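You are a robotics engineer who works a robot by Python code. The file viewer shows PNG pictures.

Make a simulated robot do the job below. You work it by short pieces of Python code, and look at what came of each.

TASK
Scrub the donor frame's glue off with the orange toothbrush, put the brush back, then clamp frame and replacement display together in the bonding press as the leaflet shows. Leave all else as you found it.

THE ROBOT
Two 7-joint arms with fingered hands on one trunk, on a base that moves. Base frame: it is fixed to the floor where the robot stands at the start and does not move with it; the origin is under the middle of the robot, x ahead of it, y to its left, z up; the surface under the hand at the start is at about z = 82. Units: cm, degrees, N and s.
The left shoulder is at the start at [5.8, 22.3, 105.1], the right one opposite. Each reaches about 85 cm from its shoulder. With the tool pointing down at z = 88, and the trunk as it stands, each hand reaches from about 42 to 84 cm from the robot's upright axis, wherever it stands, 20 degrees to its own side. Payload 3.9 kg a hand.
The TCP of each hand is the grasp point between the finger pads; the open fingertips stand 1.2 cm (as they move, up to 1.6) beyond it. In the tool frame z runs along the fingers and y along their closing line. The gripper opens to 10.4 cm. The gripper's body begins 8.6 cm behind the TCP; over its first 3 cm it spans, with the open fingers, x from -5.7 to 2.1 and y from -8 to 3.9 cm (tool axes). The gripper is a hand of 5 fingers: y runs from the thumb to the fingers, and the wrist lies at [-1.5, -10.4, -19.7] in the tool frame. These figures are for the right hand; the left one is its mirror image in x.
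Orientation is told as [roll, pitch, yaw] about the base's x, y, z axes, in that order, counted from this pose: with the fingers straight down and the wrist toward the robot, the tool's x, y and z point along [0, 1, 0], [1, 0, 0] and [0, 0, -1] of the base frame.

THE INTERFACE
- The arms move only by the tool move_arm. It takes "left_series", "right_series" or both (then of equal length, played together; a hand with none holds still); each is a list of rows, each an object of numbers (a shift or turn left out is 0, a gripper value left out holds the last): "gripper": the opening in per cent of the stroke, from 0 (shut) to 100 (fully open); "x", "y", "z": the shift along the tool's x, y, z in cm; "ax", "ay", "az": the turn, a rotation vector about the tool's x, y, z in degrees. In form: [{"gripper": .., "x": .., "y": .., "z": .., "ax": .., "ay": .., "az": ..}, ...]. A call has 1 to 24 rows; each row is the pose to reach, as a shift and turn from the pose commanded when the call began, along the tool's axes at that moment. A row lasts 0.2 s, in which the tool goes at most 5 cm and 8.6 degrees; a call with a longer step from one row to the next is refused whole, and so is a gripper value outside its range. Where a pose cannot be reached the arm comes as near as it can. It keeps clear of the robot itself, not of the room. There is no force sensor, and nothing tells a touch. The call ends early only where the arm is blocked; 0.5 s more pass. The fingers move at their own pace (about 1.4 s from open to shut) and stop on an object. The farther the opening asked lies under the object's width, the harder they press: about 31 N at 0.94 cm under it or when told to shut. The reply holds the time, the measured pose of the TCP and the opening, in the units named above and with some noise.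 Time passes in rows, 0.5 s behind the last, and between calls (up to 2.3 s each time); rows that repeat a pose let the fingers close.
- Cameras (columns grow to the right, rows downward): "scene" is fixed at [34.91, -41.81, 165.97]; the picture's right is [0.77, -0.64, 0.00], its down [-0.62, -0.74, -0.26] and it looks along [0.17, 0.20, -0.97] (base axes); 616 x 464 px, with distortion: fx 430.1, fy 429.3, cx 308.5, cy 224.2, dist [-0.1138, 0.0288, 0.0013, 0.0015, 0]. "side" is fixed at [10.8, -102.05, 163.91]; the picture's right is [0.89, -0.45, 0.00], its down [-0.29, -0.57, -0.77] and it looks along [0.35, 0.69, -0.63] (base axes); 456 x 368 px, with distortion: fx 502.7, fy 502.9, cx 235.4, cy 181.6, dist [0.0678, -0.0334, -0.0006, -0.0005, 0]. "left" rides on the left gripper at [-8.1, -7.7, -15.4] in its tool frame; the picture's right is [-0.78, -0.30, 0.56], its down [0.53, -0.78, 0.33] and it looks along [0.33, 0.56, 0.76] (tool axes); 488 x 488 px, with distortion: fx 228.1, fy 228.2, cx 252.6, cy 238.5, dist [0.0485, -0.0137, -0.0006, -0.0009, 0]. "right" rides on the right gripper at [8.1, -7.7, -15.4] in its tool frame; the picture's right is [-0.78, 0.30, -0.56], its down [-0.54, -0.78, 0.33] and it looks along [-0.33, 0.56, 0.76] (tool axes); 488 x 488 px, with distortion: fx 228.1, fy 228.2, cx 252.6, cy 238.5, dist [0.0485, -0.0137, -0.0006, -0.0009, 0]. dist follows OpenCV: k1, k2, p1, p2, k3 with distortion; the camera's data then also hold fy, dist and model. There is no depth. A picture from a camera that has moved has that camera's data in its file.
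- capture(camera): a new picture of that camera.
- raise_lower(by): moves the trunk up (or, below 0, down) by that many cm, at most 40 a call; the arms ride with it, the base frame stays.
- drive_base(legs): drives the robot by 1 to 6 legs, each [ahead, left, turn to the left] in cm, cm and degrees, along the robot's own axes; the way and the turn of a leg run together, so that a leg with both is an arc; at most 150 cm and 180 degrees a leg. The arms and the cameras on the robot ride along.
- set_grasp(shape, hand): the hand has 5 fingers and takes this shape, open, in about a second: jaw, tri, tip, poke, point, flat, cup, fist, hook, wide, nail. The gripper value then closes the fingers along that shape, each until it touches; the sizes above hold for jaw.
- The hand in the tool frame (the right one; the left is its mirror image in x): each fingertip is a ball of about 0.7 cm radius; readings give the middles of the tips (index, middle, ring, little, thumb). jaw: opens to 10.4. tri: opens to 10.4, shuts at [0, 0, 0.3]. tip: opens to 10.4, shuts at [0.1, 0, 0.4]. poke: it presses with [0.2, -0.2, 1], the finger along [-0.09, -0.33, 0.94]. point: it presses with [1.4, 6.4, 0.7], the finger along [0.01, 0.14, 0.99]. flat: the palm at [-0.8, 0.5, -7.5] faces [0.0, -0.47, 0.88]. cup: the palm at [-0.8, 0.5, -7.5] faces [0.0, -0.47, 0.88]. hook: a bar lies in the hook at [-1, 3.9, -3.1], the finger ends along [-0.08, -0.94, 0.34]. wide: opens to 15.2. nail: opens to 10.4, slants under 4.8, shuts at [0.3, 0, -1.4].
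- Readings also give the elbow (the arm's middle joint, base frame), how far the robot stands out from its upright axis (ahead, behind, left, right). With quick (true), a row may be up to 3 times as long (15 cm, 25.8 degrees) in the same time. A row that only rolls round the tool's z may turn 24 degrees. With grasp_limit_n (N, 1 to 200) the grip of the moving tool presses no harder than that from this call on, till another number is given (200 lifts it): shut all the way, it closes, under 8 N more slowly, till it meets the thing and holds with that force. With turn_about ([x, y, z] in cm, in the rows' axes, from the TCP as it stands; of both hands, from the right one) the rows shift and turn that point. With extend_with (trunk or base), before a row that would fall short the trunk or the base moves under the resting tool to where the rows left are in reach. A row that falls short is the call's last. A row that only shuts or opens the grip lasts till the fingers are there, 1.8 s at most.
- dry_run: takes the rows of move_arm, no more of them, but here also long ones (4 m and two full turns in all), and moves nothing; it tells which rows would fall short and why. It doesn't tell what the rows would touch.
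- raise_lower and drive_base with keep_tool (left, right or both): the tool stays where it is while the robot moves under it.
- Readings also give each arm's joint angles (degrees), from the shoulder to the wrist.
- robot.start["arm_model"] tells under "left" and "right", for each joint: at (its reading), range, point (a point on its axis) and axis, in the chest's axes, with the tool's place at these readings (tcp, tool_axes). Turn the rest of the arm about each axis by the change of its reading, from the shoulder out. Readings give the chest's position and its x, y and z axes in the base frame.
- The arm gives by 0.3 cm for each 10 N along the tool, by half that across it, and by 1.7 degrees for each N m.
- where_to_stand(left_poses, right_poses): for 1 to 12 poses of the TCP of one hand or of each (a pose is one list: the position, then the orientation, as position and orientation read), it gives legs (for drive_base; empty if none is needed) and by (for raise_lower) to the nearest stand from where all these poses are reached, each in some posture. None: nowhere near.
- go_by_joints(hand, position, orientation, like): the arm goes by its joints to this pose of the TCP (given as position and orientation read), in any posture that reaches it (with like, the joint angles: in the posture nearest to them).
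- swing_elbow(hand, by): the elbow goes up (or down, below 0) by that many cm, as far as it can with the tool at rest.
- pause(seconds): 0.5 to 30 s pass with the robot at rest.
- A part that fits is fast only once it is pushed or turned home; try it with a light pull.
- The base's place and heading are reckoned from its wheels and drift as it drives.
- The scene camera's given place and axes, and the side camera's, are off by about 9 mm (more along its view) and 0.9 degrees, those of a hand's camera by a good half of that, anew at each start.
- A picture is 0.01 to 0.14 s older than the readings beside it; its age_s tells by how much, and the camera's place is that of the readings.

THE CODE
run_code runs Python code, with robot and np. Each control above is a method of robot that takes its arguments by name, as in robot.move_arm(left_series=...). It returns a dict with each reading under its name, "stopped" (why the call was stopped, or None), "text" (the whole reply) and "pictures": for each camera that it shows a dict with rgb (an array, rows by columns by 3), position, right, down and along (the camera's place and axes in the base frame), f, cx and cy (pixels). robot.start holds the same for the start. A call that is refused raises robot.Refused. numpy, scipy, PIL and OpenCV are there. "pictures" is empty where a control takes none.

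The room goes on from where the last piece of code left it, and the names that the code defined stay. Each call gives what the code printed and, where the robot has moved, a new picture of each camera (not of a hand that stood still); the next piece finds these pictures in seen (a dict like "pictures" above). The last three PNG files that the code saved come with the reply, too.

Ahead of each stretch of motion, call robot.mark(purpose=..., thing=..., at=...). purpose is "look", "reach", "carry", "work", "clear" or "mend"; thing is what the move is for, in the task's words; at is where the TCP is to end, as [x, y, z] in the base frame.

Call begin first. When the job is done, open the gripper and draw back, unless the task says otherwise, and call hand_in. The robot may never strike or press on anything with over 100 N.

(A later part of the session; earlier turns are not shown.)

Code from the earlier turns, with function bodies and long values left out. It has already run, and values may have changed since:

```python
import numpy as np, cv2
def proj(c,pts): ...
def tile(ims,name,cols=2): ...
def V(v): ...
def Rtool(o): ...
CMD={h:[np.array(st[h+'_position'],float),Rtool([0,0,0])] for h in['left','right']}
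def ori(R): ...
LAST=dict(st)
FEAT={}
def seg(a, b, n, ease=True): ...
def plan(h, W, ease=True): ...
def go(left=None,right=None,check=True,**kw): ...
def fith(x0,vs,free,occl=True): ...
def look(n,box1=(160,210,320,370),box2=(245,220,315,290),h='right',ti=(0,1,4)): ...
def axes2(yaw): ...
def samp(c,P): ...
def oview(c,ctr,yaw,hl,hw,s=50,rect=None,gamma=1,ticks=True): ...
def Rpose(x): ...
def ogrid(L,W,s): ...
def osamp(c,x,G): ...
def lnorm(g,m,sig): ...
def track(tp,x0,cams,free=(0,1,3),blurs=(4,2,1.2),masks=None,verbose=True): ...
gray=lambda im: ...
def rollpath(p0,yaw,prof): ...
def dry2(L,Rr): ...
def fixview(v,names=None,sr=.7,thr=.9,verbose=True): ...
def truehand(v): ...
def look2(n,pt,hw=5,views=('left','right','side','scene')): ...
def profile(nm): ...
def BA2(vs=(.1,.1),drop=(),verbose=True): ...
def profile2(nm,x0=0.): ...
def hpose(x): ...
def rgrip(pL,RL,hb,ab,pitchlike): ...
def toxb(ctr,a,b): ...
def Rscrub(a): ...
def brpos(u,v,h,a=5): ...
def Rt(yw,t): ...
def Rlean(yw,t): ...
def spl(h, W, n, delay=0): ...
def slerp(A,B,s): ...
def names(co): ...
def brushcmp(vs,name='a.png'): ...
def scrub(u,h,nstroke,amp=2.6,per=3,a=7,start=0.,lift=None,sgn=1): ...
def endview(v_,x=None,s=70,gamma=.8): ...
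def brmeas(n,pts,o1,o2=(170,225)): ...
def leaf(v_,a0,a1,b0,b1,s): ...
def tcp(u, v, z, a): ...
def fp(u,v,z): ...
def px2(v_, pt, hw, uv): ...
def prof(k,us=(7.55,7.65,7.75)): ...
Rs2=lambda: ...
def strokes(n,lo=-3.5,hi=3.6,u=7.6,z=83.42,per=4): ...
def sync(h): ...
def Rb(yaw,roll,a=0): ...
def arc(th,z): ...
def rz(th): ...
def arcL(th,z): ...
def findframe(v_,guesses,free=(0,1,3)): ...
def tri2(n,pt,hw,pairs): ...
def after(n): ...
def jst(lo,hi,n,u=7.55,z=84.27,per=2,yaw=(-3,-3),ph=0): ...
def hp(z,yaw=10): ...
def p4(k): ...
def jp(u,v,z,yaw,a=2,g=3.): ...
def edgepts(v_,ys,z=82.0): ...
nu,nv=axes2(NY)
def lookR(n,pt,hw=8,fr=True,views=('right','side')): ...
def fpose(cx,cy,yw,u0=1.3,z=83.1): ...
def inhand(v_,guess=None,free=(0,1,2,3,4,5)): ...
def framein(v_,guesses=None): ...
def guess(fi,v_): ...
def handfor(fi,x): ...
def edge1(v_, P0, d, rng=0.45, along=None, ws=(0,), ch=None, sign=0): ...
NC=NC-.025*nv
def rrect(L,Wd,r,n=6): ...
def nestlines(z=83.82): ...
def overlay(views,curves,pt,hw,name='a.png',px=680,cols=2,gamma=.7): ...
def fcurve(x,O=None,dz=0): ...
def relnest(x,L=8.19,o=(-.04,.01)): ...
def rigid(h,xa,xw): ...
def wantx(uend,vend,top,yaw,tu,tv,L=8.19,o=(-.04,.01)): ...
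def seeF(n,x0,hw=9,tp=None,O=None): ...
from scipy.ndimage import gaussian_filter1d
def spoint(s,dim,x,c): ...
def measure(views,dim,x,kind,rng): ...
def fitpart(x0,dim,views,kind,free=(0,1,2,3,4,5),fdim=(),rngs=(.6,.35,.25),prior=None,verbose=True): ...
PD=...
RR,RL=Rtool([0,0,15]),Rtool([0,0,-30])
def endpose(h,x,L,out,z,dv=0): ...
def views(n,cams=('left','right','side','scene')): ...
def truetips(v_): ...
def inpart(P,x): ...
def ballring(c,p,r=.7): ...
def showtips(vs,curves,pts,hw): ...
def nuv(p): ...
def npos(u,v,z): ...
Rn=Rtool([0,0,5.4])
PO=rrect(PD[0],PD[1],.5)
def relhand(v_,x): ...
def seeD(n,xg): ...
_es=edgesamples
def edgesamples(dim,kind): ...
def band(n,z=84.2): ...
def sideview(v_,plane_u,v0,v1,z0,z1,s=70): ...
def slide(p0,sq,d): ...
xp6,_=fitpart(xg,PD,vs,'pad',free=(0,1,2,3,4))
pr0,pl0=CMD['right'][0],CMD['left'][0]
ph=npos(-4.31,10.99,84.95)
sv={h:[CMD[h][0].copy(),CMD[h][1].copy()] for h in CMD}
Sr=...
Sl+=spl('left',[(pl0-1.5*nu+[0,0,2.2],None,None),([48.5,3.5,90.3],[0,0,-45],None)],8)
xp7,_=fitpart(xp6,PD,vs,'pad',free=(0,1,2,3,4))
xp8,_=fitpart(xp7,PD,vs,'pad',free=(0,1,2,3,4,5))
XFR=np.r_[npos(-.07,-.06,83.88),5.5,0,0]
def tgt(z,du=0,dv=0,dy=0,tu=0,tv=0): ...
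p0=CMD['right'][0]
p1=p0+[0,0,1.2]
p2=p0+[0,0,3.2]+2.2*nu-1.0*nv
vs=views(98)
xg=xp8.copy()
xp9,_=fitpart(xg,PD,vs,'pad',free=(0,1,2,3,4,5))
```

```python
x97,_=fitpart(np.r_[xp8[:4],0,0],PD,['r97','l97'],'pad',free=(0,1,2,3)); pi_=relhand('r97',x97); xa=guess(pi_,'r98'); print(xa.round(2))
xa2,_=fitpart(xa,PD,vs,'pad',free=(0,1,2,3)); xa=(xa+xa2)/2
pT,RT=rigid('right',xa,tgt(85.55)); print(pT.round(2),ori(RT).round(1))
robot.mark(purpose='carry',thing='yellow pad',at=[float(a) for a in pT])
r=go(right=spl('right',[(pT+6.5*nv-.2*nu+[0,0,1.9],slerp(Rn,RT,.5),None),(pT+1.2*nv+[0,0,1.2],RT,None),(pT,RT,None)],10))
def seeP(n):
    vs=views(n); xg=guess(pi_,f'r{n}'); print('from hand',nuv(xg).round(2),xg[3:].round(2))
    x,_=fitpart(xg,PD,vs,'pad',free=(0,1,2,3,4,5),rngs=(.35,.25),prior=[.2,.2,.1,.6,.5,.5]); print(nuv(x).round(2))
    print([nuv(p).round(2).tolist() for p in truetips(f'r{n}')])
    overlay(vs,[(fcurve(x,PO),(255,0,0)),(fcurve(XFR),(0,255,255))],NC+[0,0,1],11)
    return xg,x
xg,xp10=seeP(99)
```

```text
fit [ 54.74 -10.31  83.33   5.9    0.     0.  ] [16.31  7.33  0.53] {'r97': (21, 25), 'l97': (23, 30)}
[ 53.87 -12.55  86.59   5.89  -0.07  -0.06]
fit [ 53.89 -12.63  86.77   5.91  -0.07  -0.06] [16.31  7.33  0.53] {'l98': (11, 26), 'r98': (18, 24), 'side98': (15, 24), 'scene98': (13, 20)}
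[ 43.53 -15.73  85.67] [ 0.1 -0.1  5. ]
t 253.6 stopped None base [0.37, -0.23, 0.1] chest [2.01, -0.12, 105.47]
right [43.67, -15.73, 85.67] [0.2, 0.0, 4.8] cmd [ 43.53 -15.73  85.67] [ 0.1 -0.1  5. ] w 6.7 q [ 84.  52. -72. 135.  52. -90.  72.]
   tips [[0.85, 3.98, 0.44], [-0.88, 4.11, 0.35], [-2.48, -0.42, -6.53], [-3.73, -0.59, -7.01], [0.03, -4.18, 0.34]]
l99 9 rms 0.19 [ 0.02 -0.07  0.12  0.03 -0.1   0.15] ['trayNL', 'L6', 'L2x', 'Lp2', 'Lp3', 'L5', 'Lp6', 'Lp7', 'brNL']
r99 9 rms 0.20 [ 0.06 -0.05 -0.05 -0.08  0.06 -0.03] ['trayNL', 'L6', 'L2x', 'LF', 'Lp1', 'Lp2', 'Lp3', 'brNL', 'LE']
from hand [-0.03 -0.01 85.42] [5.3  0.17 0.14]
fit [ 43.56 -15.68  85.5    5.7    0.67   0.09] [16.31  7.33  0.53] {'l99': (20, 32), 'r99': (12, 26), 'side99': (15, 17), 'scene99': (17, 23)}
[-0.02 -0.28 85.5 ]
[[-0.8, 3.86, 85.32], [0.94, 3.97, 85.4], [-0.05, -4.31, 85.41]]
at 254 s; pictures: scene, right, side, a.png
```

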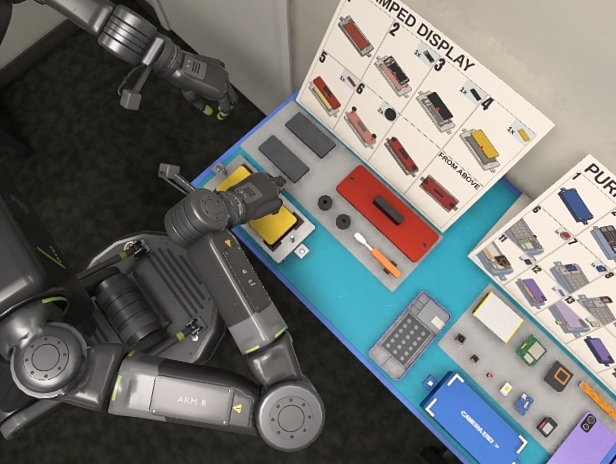

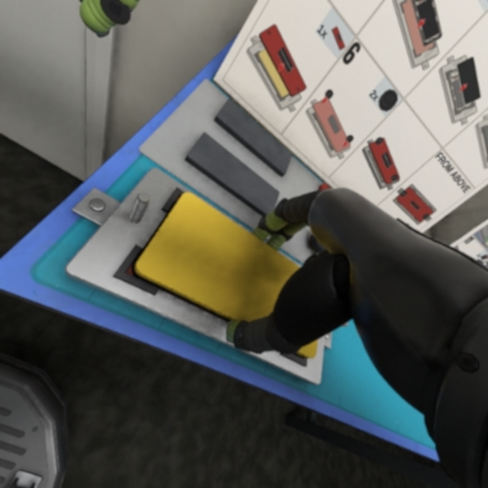

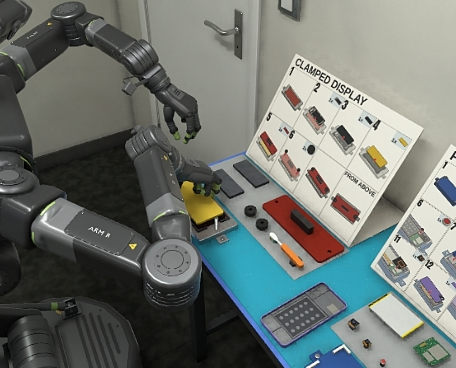

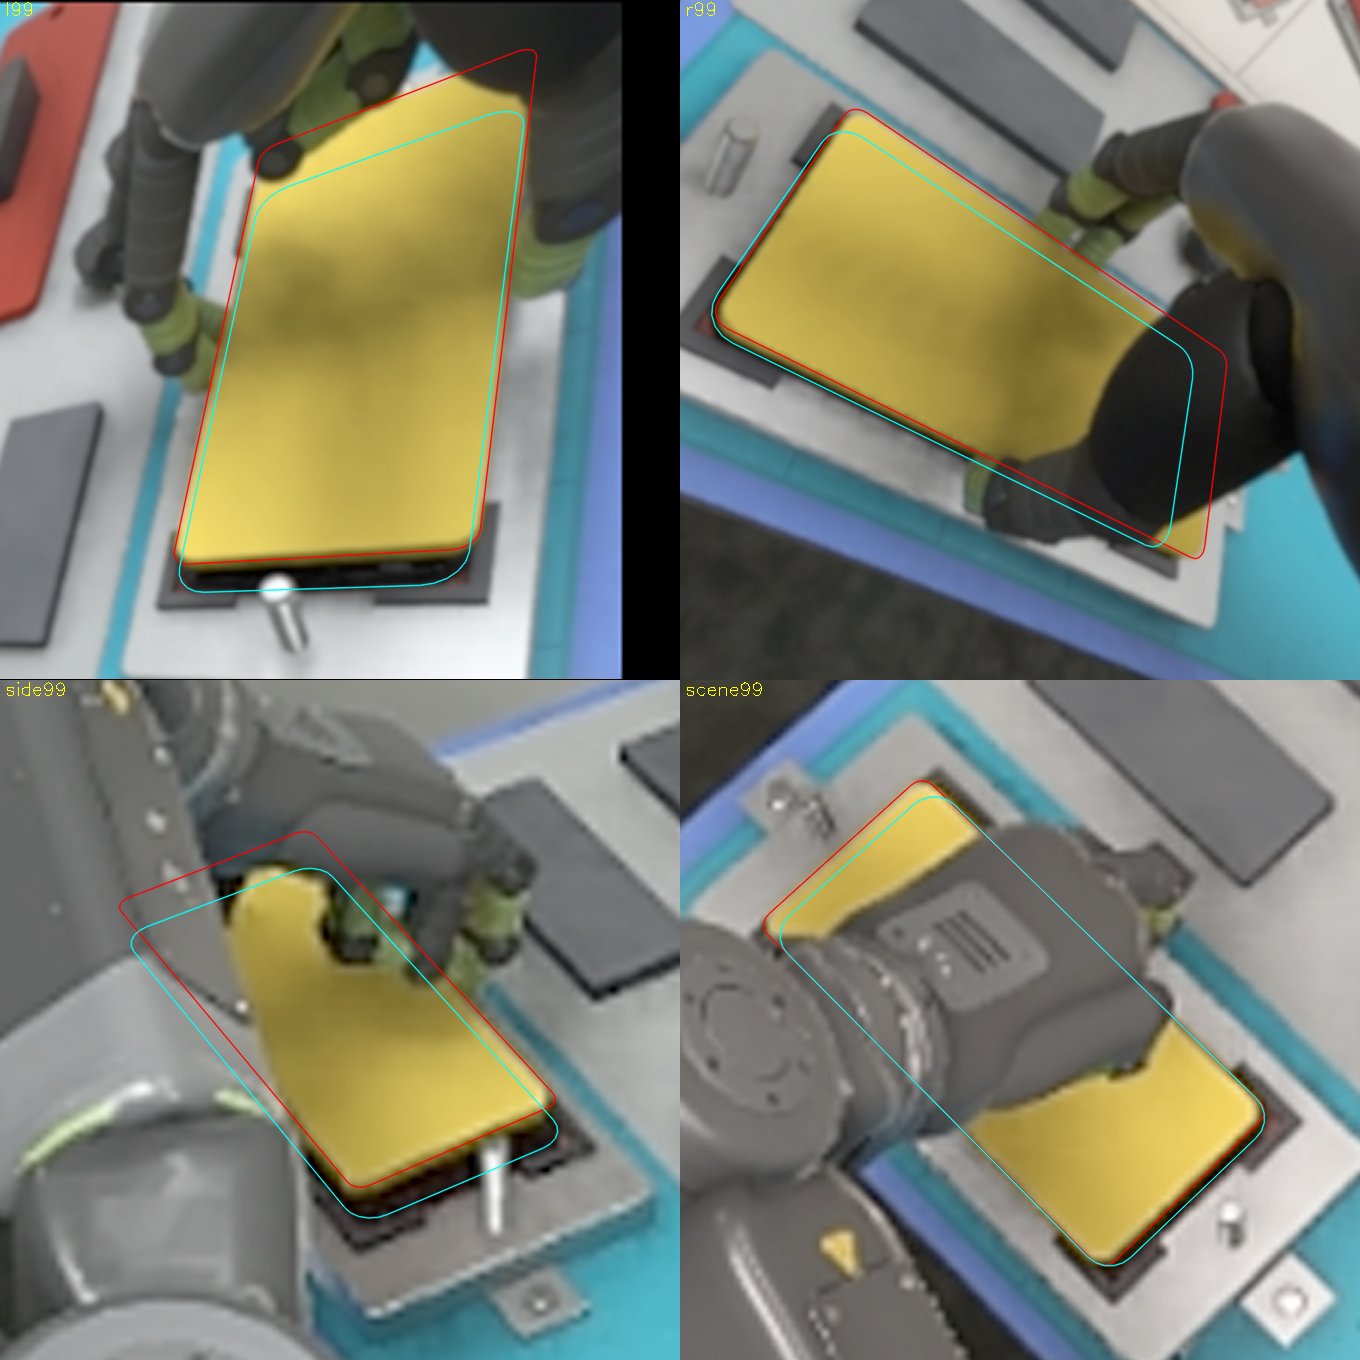

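```python
p0=CMD['right'][0]; p1=p0+.07*nv-.03*nu+[0,0,-.74]
robot.mark(purpose='carry',thing='yellow pad',at=[float(a) for a in p1])
r=go(right=plan('right',[(p1,None,None,5)]))
xg,xp10=seeP(100)
```

```text
t 254.9 stopped None base [0.37, -0.23, 0.1] chest [2.0, -0.1, 105.48]
right [43.71, -15.73, 85.05] [0.2, -0.1, 4.9] cmd [ 43.6  -15.7   84.93] [ 0.1 -0.1  5. ] w 6.7 q [ 83.  52. -72. 135.  50. -90.  72.]
   tips [[0.85, 3.98, 0.44], [-0.88, 4.11, 0.35], [-2.48, -0.42, -6.53], [-3.73, -0.59, -7.01], [0.03, -4.18, 0.34]]
l100 9 rms 0.22 [ 0.02 -0.11  0.11  0.07 -0.12  0.17] ['trayNL', 'L6', 'L2x', 'Lp2', 'Lp3', 'L5', 'Lp6', 'Lp7', 'brNL']
r100 8 rms 0.19 [-0.04  0.12 -0.15 -0.06  0.15  0.02] ['trayNL', 'L6', 'L2x', 'LF', 'Lp1', 'Lp2', 'Lp3', 'brNL']
from hand [-0.07 -0.21 84.75] [5.45 0.19 0.19]
fit [ 43.66 -15.68  84.82   5.45   0.26   0.29] [16.31  7.33  0.53] {'l100': (15, 32), 'r100': (10, 26), 'side100': (8, 14), 'scene100': (15, 21)}
[-0.01 -0.18 84.82]
[[-0.84, 3.66, 84.65], [0.89, 3.78, 84.73], [-0.08, -4.51, 84.74]]
at 255 s; pictures: scene, right, side, a.png
```

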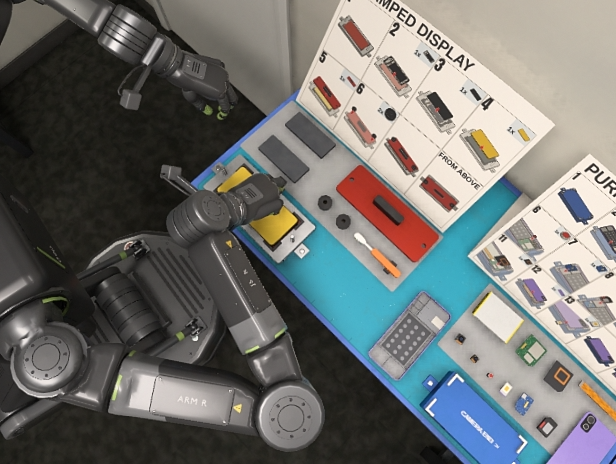

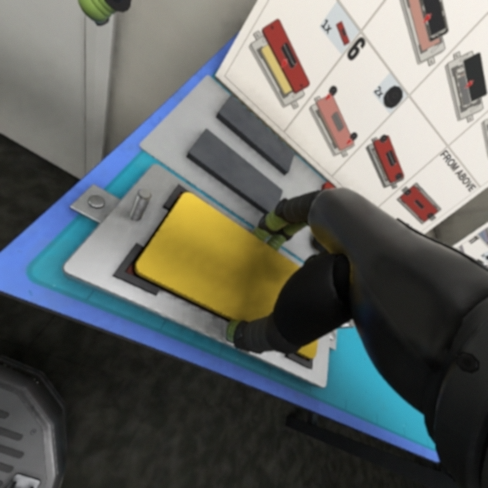

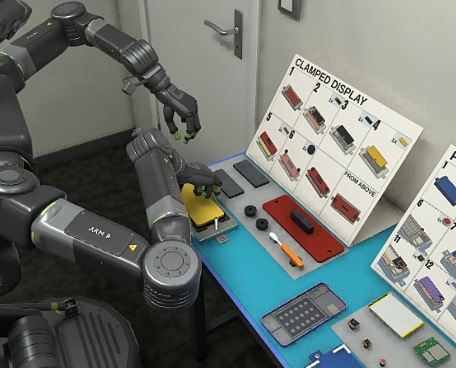

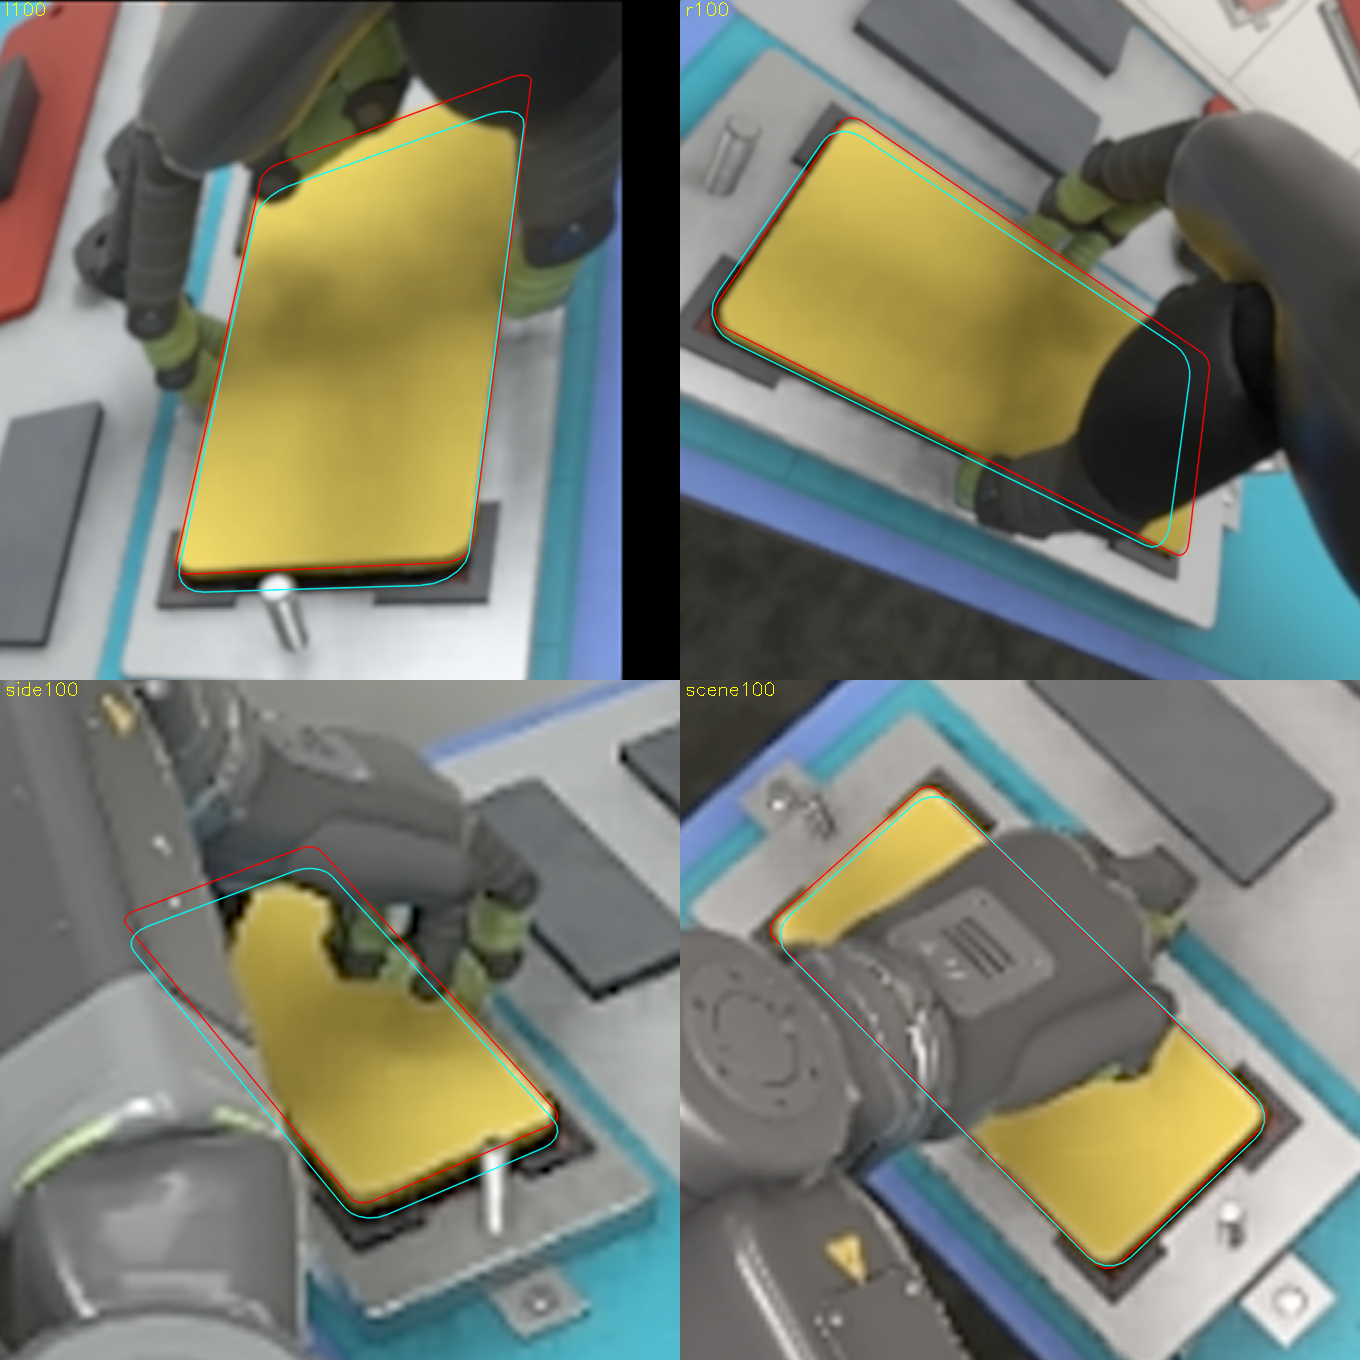

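```python
# studs: rectify at top height in several views
ims=[]
for su,vl in ((-1,('l100','r100','l95','r96','scene100','l89')),(1,('r95','r91','l96','r98','scene100','side100'))):
    for v in vl:
        im=oview(V(v),npos(su*9.8,0,86.8),5.4,1.5,1.5,75,gamma=.9); cv2.circle(im,(112,112),30,(255,0,0),1); cv2.putText(im,v,(5,215),0,.5,(255,0,0),1); ims.append(im)
tile(ims,'a.png',6)
PC=np.array([63.25,-32.8,82.8])
tile([oview(V(v),PC,5.5,12,5.5,28,gamma=.7) for v in ('scene100','side100','r92','r60')]+[oview(V(v),PC+[0,0,2.1],5.5,6,2.7,56,gamma=.6) for v in ('scene100','side100','r92','r60')],'b.png',2)
```

```text
at 255 s; pictures: a.png, b.png
```

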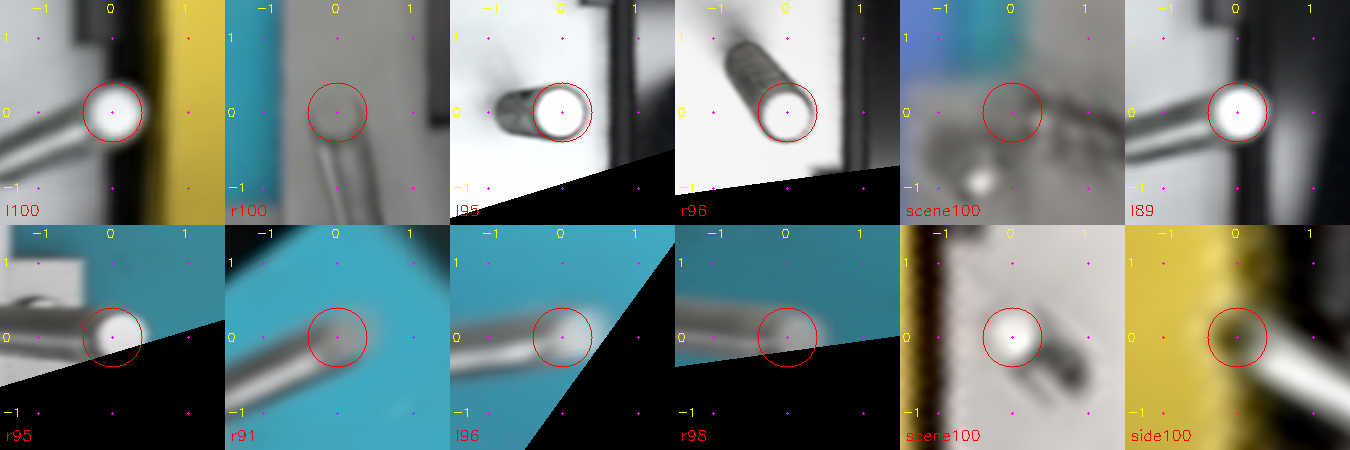

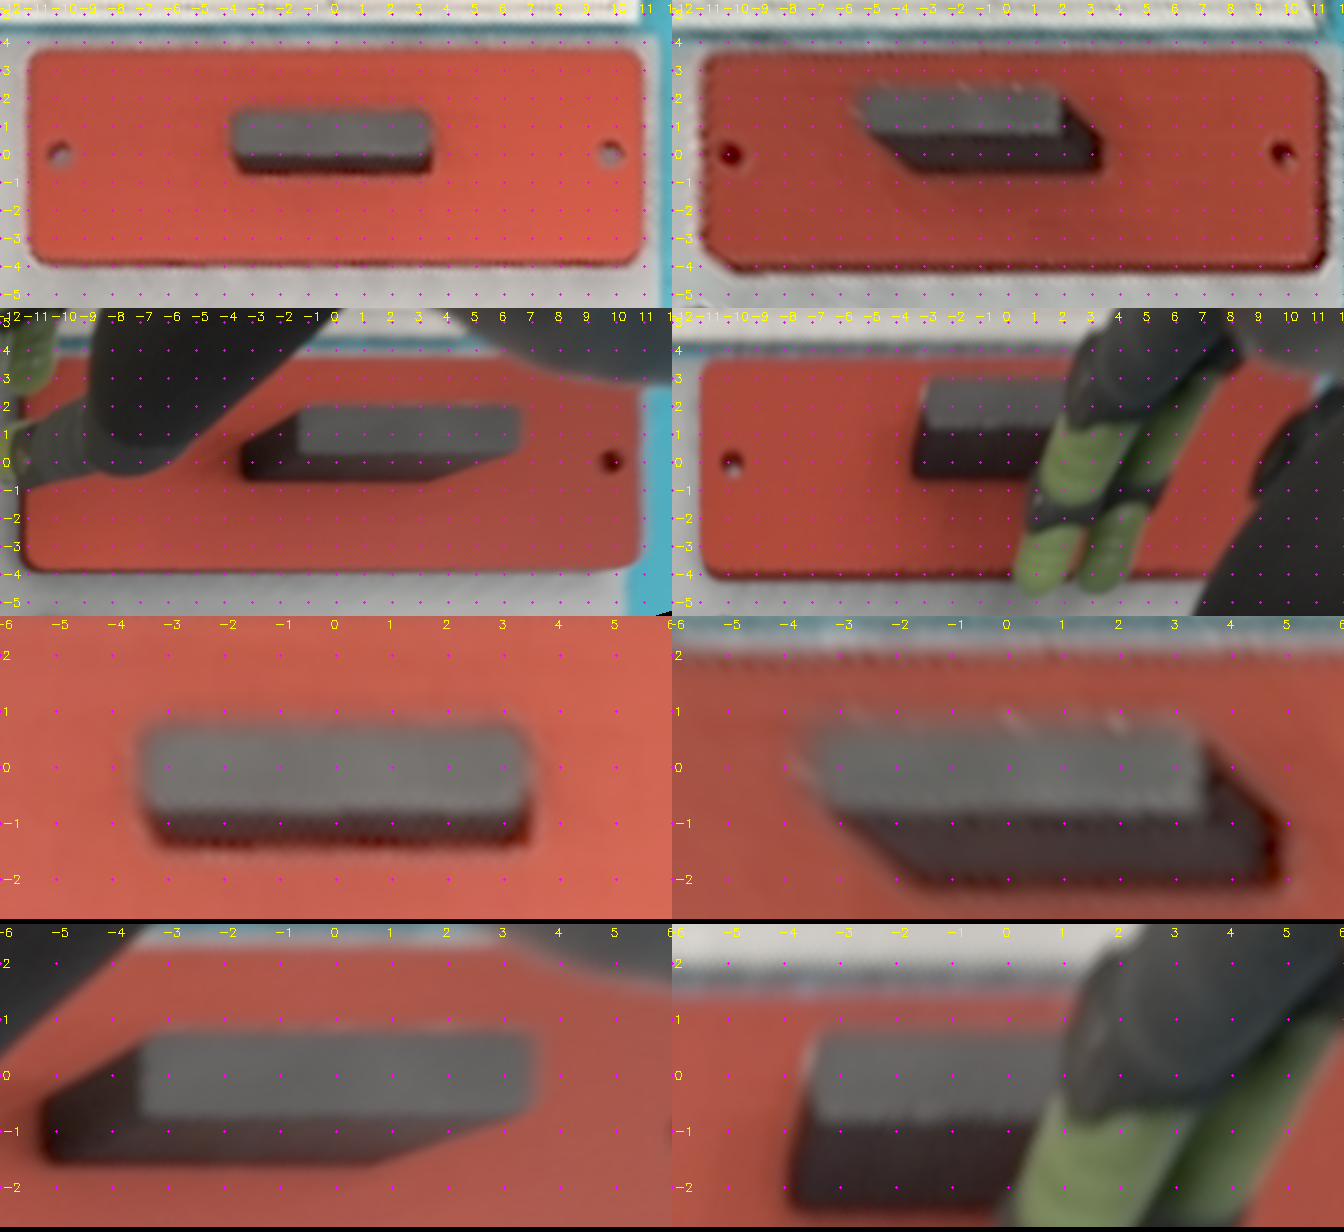

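```python
p0=CMD['right'][0]
robot.mark(purpose='clear',thing='yellow pad',at=[float(a) for a in p0+[0,0,3]])
r=go(right=plan('right',[(p0+[0,0,.03],None,64,2),(p0+[0,0,.08],None,76,3)],ease=False))
Rh=Rtool([0,0,5.5]); pg=np.r_[PC[:2],84.25]-.1*nv
robot.mark(purpose='reach',thing='red plate',at=[float(a) for a in pg])
r=go(right=spl('right',[(p0+[0,0,2.6],None,76),((p0+pg)/2+[0,0,5],Rh,50),(pg+[-.6,.3,3.2],Rh,33),(pg+[0,0,1.4],Rh,32),(pg,Rh,32)],16))
vs=views(101)
print([nuv(p).round(2).tolist() for p in truetips('r101')],nuv(PC).round(2))
xp11,_=fitpart(tgt(84.73),PD,['l101','scene101'],'pad',free=(0,1,3)); print(nuv(xp11).round(2))
tile([oview(V(v),npos(0,0,84.73),5.4,10.5,5,32,gamma=.7,ticks=False,rect=(16.1,7.1)) for v in ('l101','scene101')],'b.png')
showtips(vs,[],[('r101',pg),('side101',pg)],9)
```

```text
t 257.1 stopped None base [0.37, -0.23, 0.1] chest [2.01, -0.11, 105.47]
right [43.67, -15.7, 85.04] [0.2, 0.0, 4.9] cmd [ 43.6  -15.7   85.01] [ 0.1 -0.1  5. ] w 7.71 q [ 83.  52. -72. 135.  50. -90.  72.]
   tips [[0.92, 4.51, 0.35], [-0.93, 4.59, 0.42], [-2.47, -0.65, -5.73], [-3.56, -0.87, -6.28], [-0.02, -4.79, 0.34]]
t 261.5 stopped None base [0.37, -0.23, 0.1] chest [2.11, -0.06, 105.61]
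right [63.27, -32.89, 84.2] [-0.2, 0.0, 5.5] cmd [ 63.15 -32.81  84.25] [0.  0.  5.5] w 3.52 q [ 84.  55. -69.  86.  65. -64.  26.]
   tips [[0.88, 2.45, 0.39], [-0.84, 2.3, 0.39], [-2.45, -0.66, -5.53], [-3.62, -0.77, -6.34], [-0.03, -2.51, 0.19]]
l101 11 rms 0.33 [ 0.04 -0.09  0.07  0.2   0.04  0.08] ['trayNL', 'L6', 'L2x', 'Lp2', 'Lp3', 'L5', 'Lp6', 'Lp7', 'n1b', 'n2b', 'brNL']
r101 4 rms 0.10 [ 0.   -0.02  0.02 -0.02 -0.03 -0.02] ['LF', 'LE', 'Lp2', 'n2b']
[[18.09, 20.21, 83.8], [19.81, 20.06, 83.81], [19.0, 15.25, 84.0]] [18.88 17.71 82.8 ]
fit [ 43.65 -15.63  84.73   5.41   0.     0.  ] [16.31  7.33  0.53] {'l101': (21, 38), 'scene101': (14, 38)}
[-0.06 -0.19 84.73]
at 261 s; pictures: scene, right, side, b.png, a.png
```

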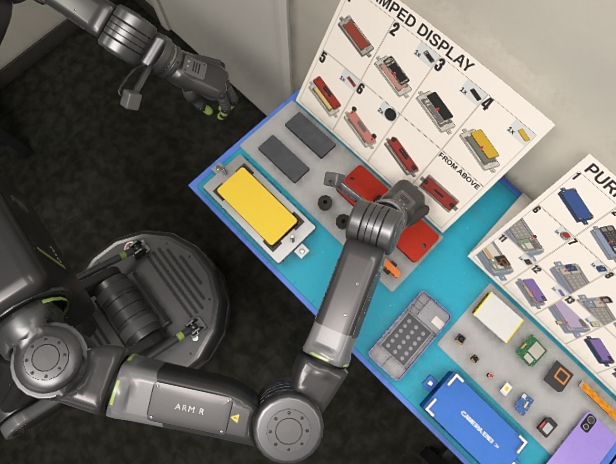

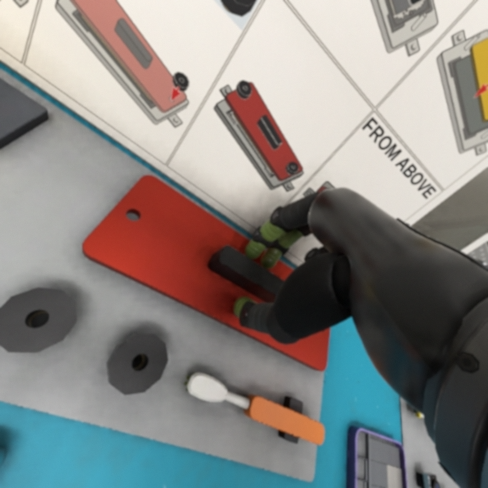

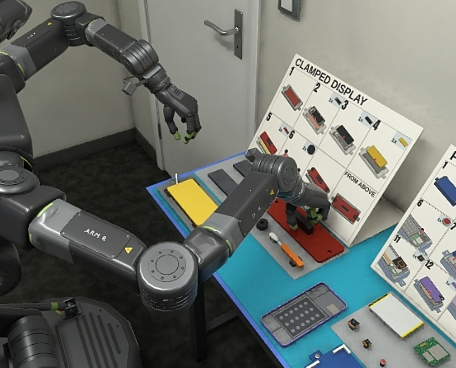

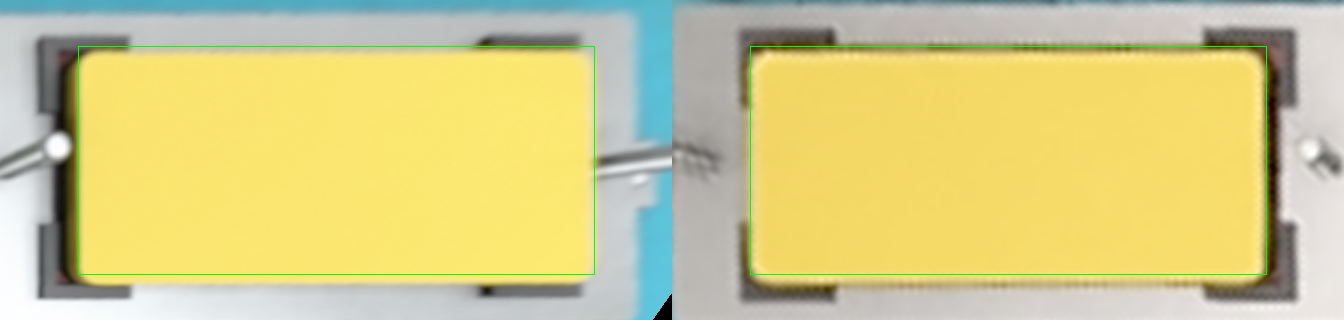

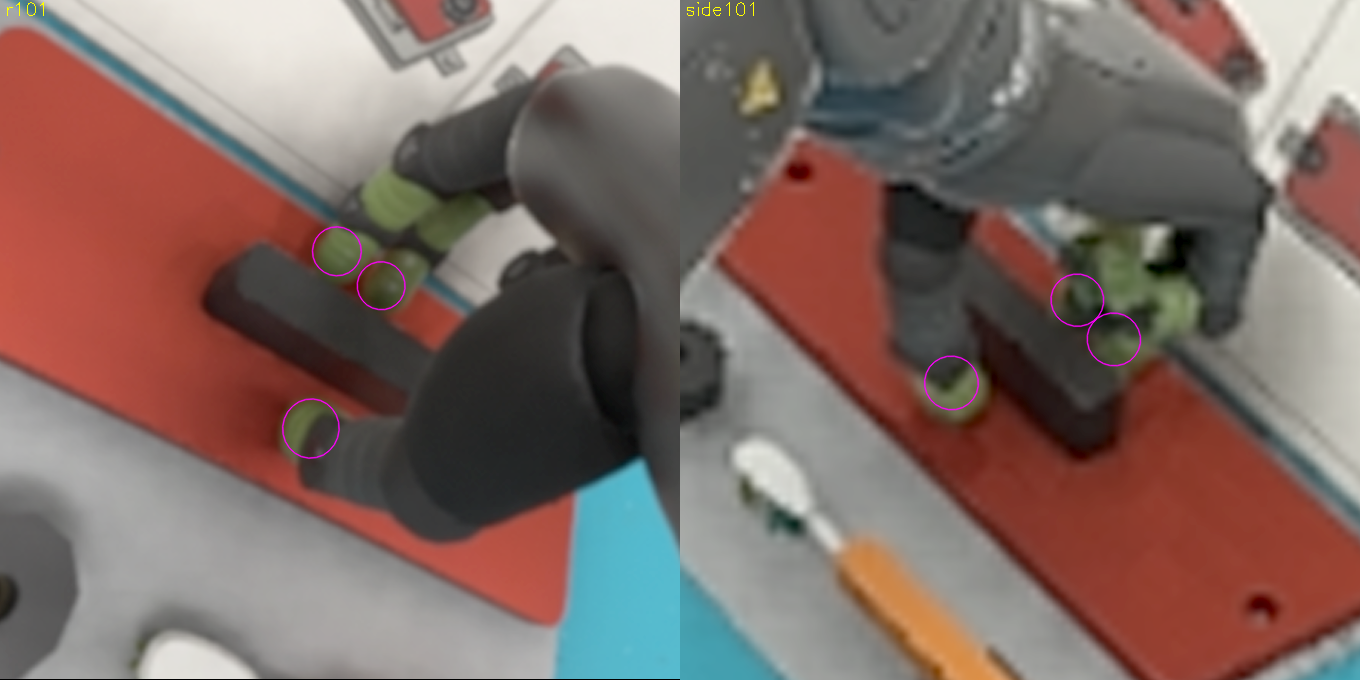

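```python
for k in ['hL2','hR2','hL','hR','pc1','pc2','prc']: FEAT.pop(k,None)
p0=CMD['right'][0]
robot.mark(purpose='reach',thing='red plate',at=[float(a) for a in p0])
r=go(right=plan('right',[(p0,None,0,1),(p0,None,0,2)]),grasp_limit_n=15)
vs=views(102,('right','side','scene'))
_meas=measure
def measure(views,dim,x,kind,rng):
    if kind!='plate': return _meas(views,dim,x,kind,rng)
    M=[]; tt=np.arange(-rng-.25,rng+.25,.02)
    for v_ in views:
        c=V(v_)
        for s in _es(dim,'pad'):
            p,n=spoint(s,dim,x,c); al=np.cross(Rpose(x)[:,2],n)
            if (p-c['position'])@c['along']<3: continue
            im,ok=samp(c,p+tt[None,:,None]*n+np.array([-.2,0,.2])[:,None,None]*al)
            if not ok.all(): continue
            im=im.mean(0); q0=proj(c,p); ta=proj(c,p+.1*al)-q0; ta/=np.linalg.norm(ta); nn=np.array([-ta[1],ta[0]]); ppc=abs((proj(c,p+.1*n)-q0)@nn)*10
            f=im[:,1]; g=gaussian_filter1d(f,max(1.5,.5/ppc/.02),order=1); g[:10]=0; g[-10:]=0; i=int(np.argmax(g)); w_=int(min(12,max(6,1.6/ppc/.02)))
            lo,hi=max(0,i-w_),min(len(tt)-1,i+w_)
            if f[hi]-f[lo]<30 or i<=10 or i>=len(tt)-11 or im[0,0]<1.5*im[0,1]: continue
            w=np.maximum(g[lo:hi+1]-.5*g[i],0); e=(tt[lo:hi+1]*w).sum()/w.sum()
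            M.append((v_,s,proj(c,p+e*n),nn))
    return M
xq,QD=fitpart([63.25,-32.8,82.8,5.5,0,0],[22,7.6,.6],['scene100','side100','r92','r60','r101','r95','l95'],'plate',free=(0,1,2,3),fdim=(0,1,2),rngs=(.4,.25))
xq2,_=fitpart(xq,QD,vs,'plate',free=(0,1,2,3,4,5),rngs=(.4,.25))
QO=rrect(QD[0],QD[1],.8)
def circ(p,r): t=np.linspace(0,2*np.pi,25)[:,None]; return p+r*(np.cos(t)*nu+np.sin(t)*nv)
def holes(x,dz=0): return [x[:3]+Rpose(x)@[s*9.83,0,dz] for s in (-1,1)]
overlay(vs,[(fcurve(xq2,QO),(0,255,0))]+[(circ(p,.43),(0,255,255)) for p in holes(xq2)],xq2[:3],13)
```

```text
t 263.7 stopped None base [0.37, -0.23, 0.1] chest [2.13, -0.05, 105.61]
right [63.3, -32.86, 84.22] [-0.1, -0.1, 5.5] cmd [ 63.15 -32.81  84.25] [0.  0.  5.5] w 1.28 q [ 84.  55. -69.  86.  65. -64.  26.]
   tips [[0.96, 1.1, 0.4], [-0.97, 1.07, 0.27], [-2.44, -0.65, -6.28], [-3.64, -0.66, -6.81], [-0.04, -1.38, 0.2]]
r102 4 rms 0.09 [-0.01 -0.03  0.02 -0.02 -0.03 -0.02] ['LF', 'LE', 'Lp2', 'n2b']
fit [ 63.24 -32.78  82.73   5.5    0.     0.  ] [22.1   7.61  0.63] {'scene100': (38, 38), 'side100': (38, 38), 'r92': (26, 26), 'r60': (16, 17), 'r101': (29, 29), 'r95': (2, 2), 'l95': (4, 5)}
fit [ 63.17 -32.78  82.73   5.53   0.37  -0.1 ] [22.1   7.61  0.63] {'r102': (29, 29), 'side102': (23, 24), 'scene102': (24, 24)}
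at 264 s; pictures: scene, right, side, a.png
```

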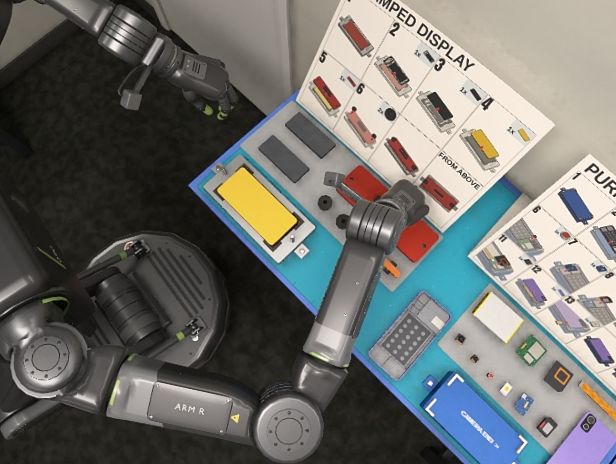

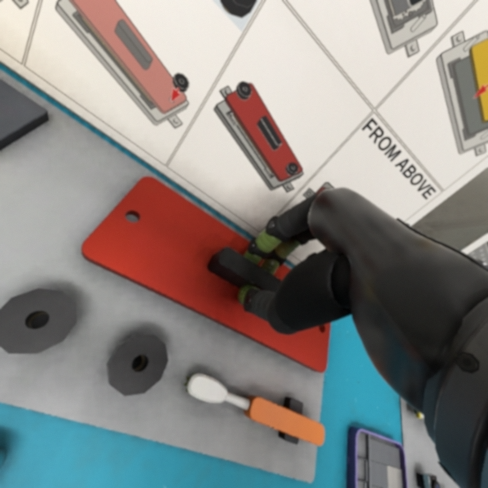

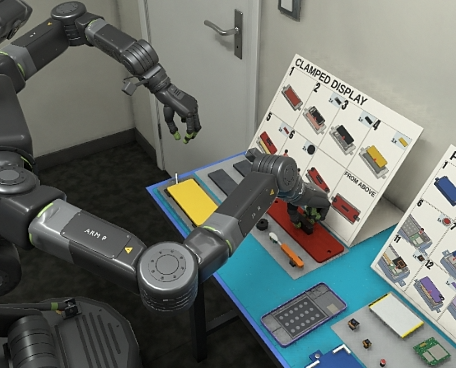

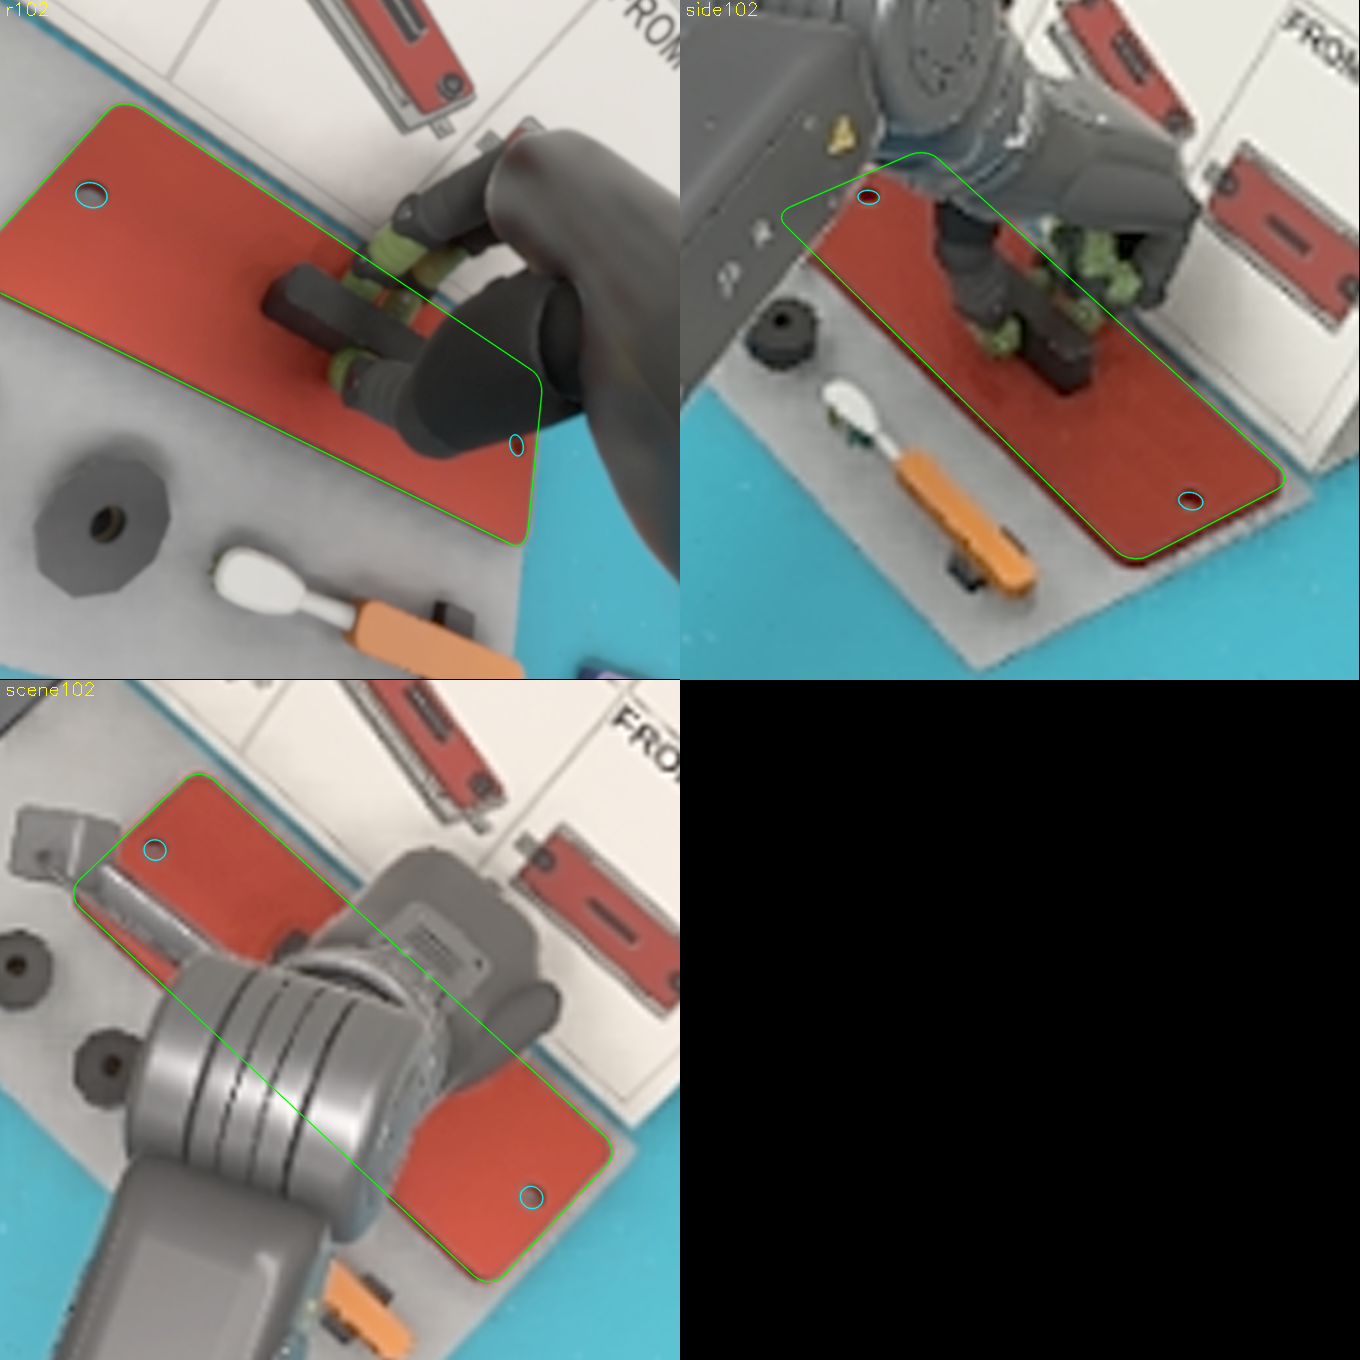

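```python
qi=relhand('r102',xq2)
p0=CMD['right'][0]; p1=p0+[0,0,4.0]-.3*nv
robot.mark(purpose='carry',thing='red plate',at=[float(a) for a in npos(0,0,89.5)])
r=go(right=plan('right',[(p1,None,None,6)]))
vs=views(103,('right','side','scene'))
xg=guess(qi,'r103'); print(xg.round(2))
xq3,_=fitpart(xg,QD,vs,'plate',free=(0,1,2,3,4,5),rngs=(.6,.4,.25))
print(inpart(truetips('r103'),xq3))
overlay(vs,[(fcurve(xq3,QO),(0,255,0))]+[(circ(p,.43),(0,255,255)) for p in holes(xq3)],xq3[:3],13,px=500,cols=3)
```

```text
t 265.3 stopped None base [0.36, -0.23, 0.1] chest [2.15, -0.08, 105.61]
right [62.87, -32.9, 88.25] [-0.2, -0.1, 5.5] cmd [ 62.85 -32.84  88.25] [0.  0.  5.5] w 1.2 q [ 88.  55. -67.  87.  67. -69.  25.]
   tips [[0.96, 1.1, 0.4], [-0.89, 1.23, 0.45], [-2.46, -0.51, -6.63], [-3.7, -0.54, -7.07], [0.01, -1.5, 0.21]]
r103 6 rms 0.48 [ 0.07 -0.08 -0.01 -0.    0.04  0.06] ['trayNR', 'Lp2', 'Lp3', 'Lp4', 'n1b', 'n2b']
[ 62.78 -32.83  86.83   5.6    0.3   -0.19]
fit [ 62.89 -32.82  86.66   6.14  -0.79  -0.85] [22.1   7.61  0.63] {'r103': (29, 29), 'side103': (23, 24), 'scene103': (23, 24)}
[[-0.85, 1.15, 1.28], [1.0, 1.26, 1.21], [0.08, -1.47, 1.42]]
at 265 s; pictures: scene, right, side, a.png
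```

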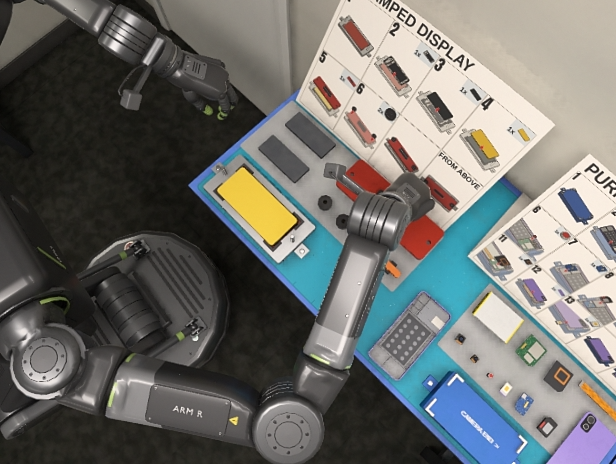

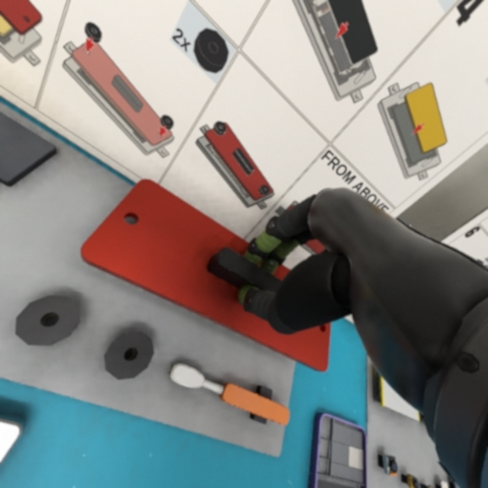

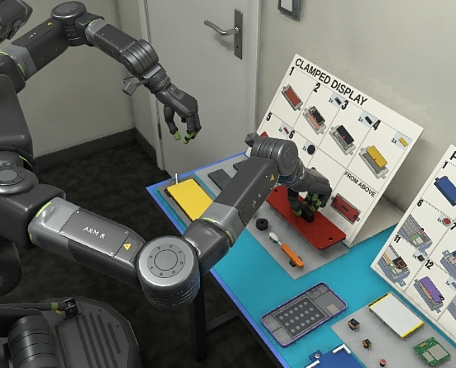

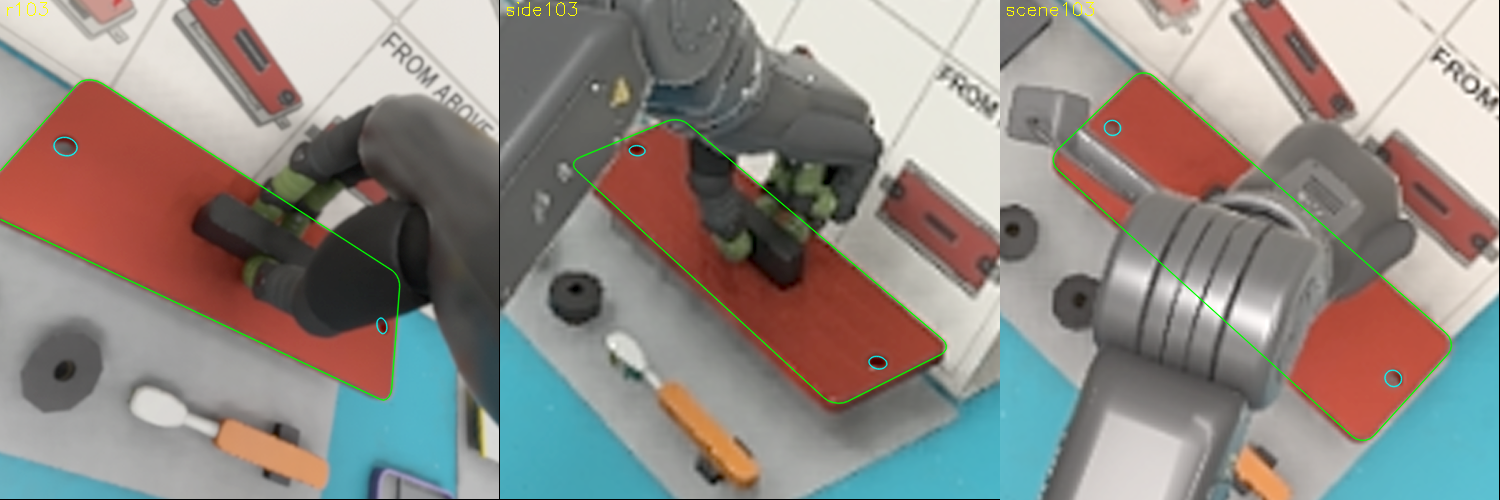

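```python
qi=relhand('r103',xq3)
SL,SR=npos(-9.81,-.03,86.85),npos(9.83,.03,86.85)
def qt(z,du=0,dv=0,dy=0,tu=0,tv=0): return np.r_[npos(.01+du,dv,z),5.57+dy,tu,tv]
p0=CMD['right'][0]; pT,RT=rigid('right',xq3,qt(88.2,tv=-.8)); print(pT.round(2),ori(RT).round(1))
robot.mark(purpose='carry',thing='red plate',at=[float(a) for a in pT])
r=go(right=spl('right',[(.7*p0+.3*pT+[0,0,1.6],None,None),(.15*p0+.85*pT+[0,0,1.3],RT,None),(pT,RT,None)],14))
def seeQ(n,hw=2.2):
    vs=views(n); xg=guess(qi,f'r{n}'); print('from hand',nuv(xg).round(2),xg[3:].round(2))
    x,_=fitpart(xg,QD,vs,'plate',free=(0,1,2,3,4,5),rngs=(.4,.25),prior=[.3,.3,.3,1,1,1])
    H=holes(x); print('holes top (u,v,z)',[nuv(p).round(2).tolist() for p in H],'off studs',[(nuv(p)-nuv(s)).round(2).tolist() for p,s in zip(H,(SL,SR))])
    cur=[(fcurve(x,QO),(0,255,0))]+[(circ(p,.43),(0,255,255)) for p in H]+[(circ(p,.36),(255,255,0)) for p in (SL,SR)]
    overlay([(f'l{n}',H[0]),(f'r{n}',H[0]),(f'scene{n}',H[0]),(f'l{n}',H[1]),(f'side{n}',H[1]),(f'scene{n}',H[1])],cur,None,hw,px=450,cols=3)
    return xg,x
xg,xq4=seeQ(104,3)
```

```text
[ 43.79 -15.7   89.79] [ 0.1 -0.8  4.9]
t 268.4 stopped None base [0.37, -0.23, 0.1] chest [1.79, -0.04, 105.92]
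right [43.82, -15.62, 89.79] [0.2, -0.9, 4.9] cmd [ 43.79 -15.7   89.79] [ 0.1 -0.8  4.9] w 1.19 q [ 89.  51. -68. 134.  58. -94.  72.]
   tips [[0.96, 1.1, 0.4], [-0.89, 1.23, 0.45], [-2.46, -0.51, -6.63], [-3.7, -0.54, -7.07], [0.01, -1.5, 0.21]]
l104 9 rms 0.30 [ 0.07 -0.04  0.14  0.09  0.06  0.1 ] ['trayNL', 'L6', 'L2x', 'Lp2', 'Lp3', 'L5', 'Lp6', 'Lp7', 'n1b']
r104 14 rms 0.56 [-0.02  0.02  0.06 -0.26  0.03 -0.05] ['trayNL', 'L6', 'L2x', 'L3', 'LF', 'LE', 'Lp2', 'Lp3', 'Lp4', 'Lp5', 'Lp6', 'n1b', 'pp3', 'brNL']
from hand [-0.19  0.04 88.08] [ 5.59  0.26 -0.34]
fit [ 43.74 -15.49  88.24   5.94   0.43  -0.73] [22.1   7.61  0.63] {'l104': (15, 21), 'r104': (23, 25), 'side104': (11, 12), 'scene104': (16, 18)}
holes top (u,v,z) [[-10.02, -0.18, 88.11], [9.64, 0.01, 88.36]] off studs [[-0.21, -0.15, 1.26], [-0.19, -0.02, 1.51]]
at 268 s; pictures: scene, right, side, a.png
```

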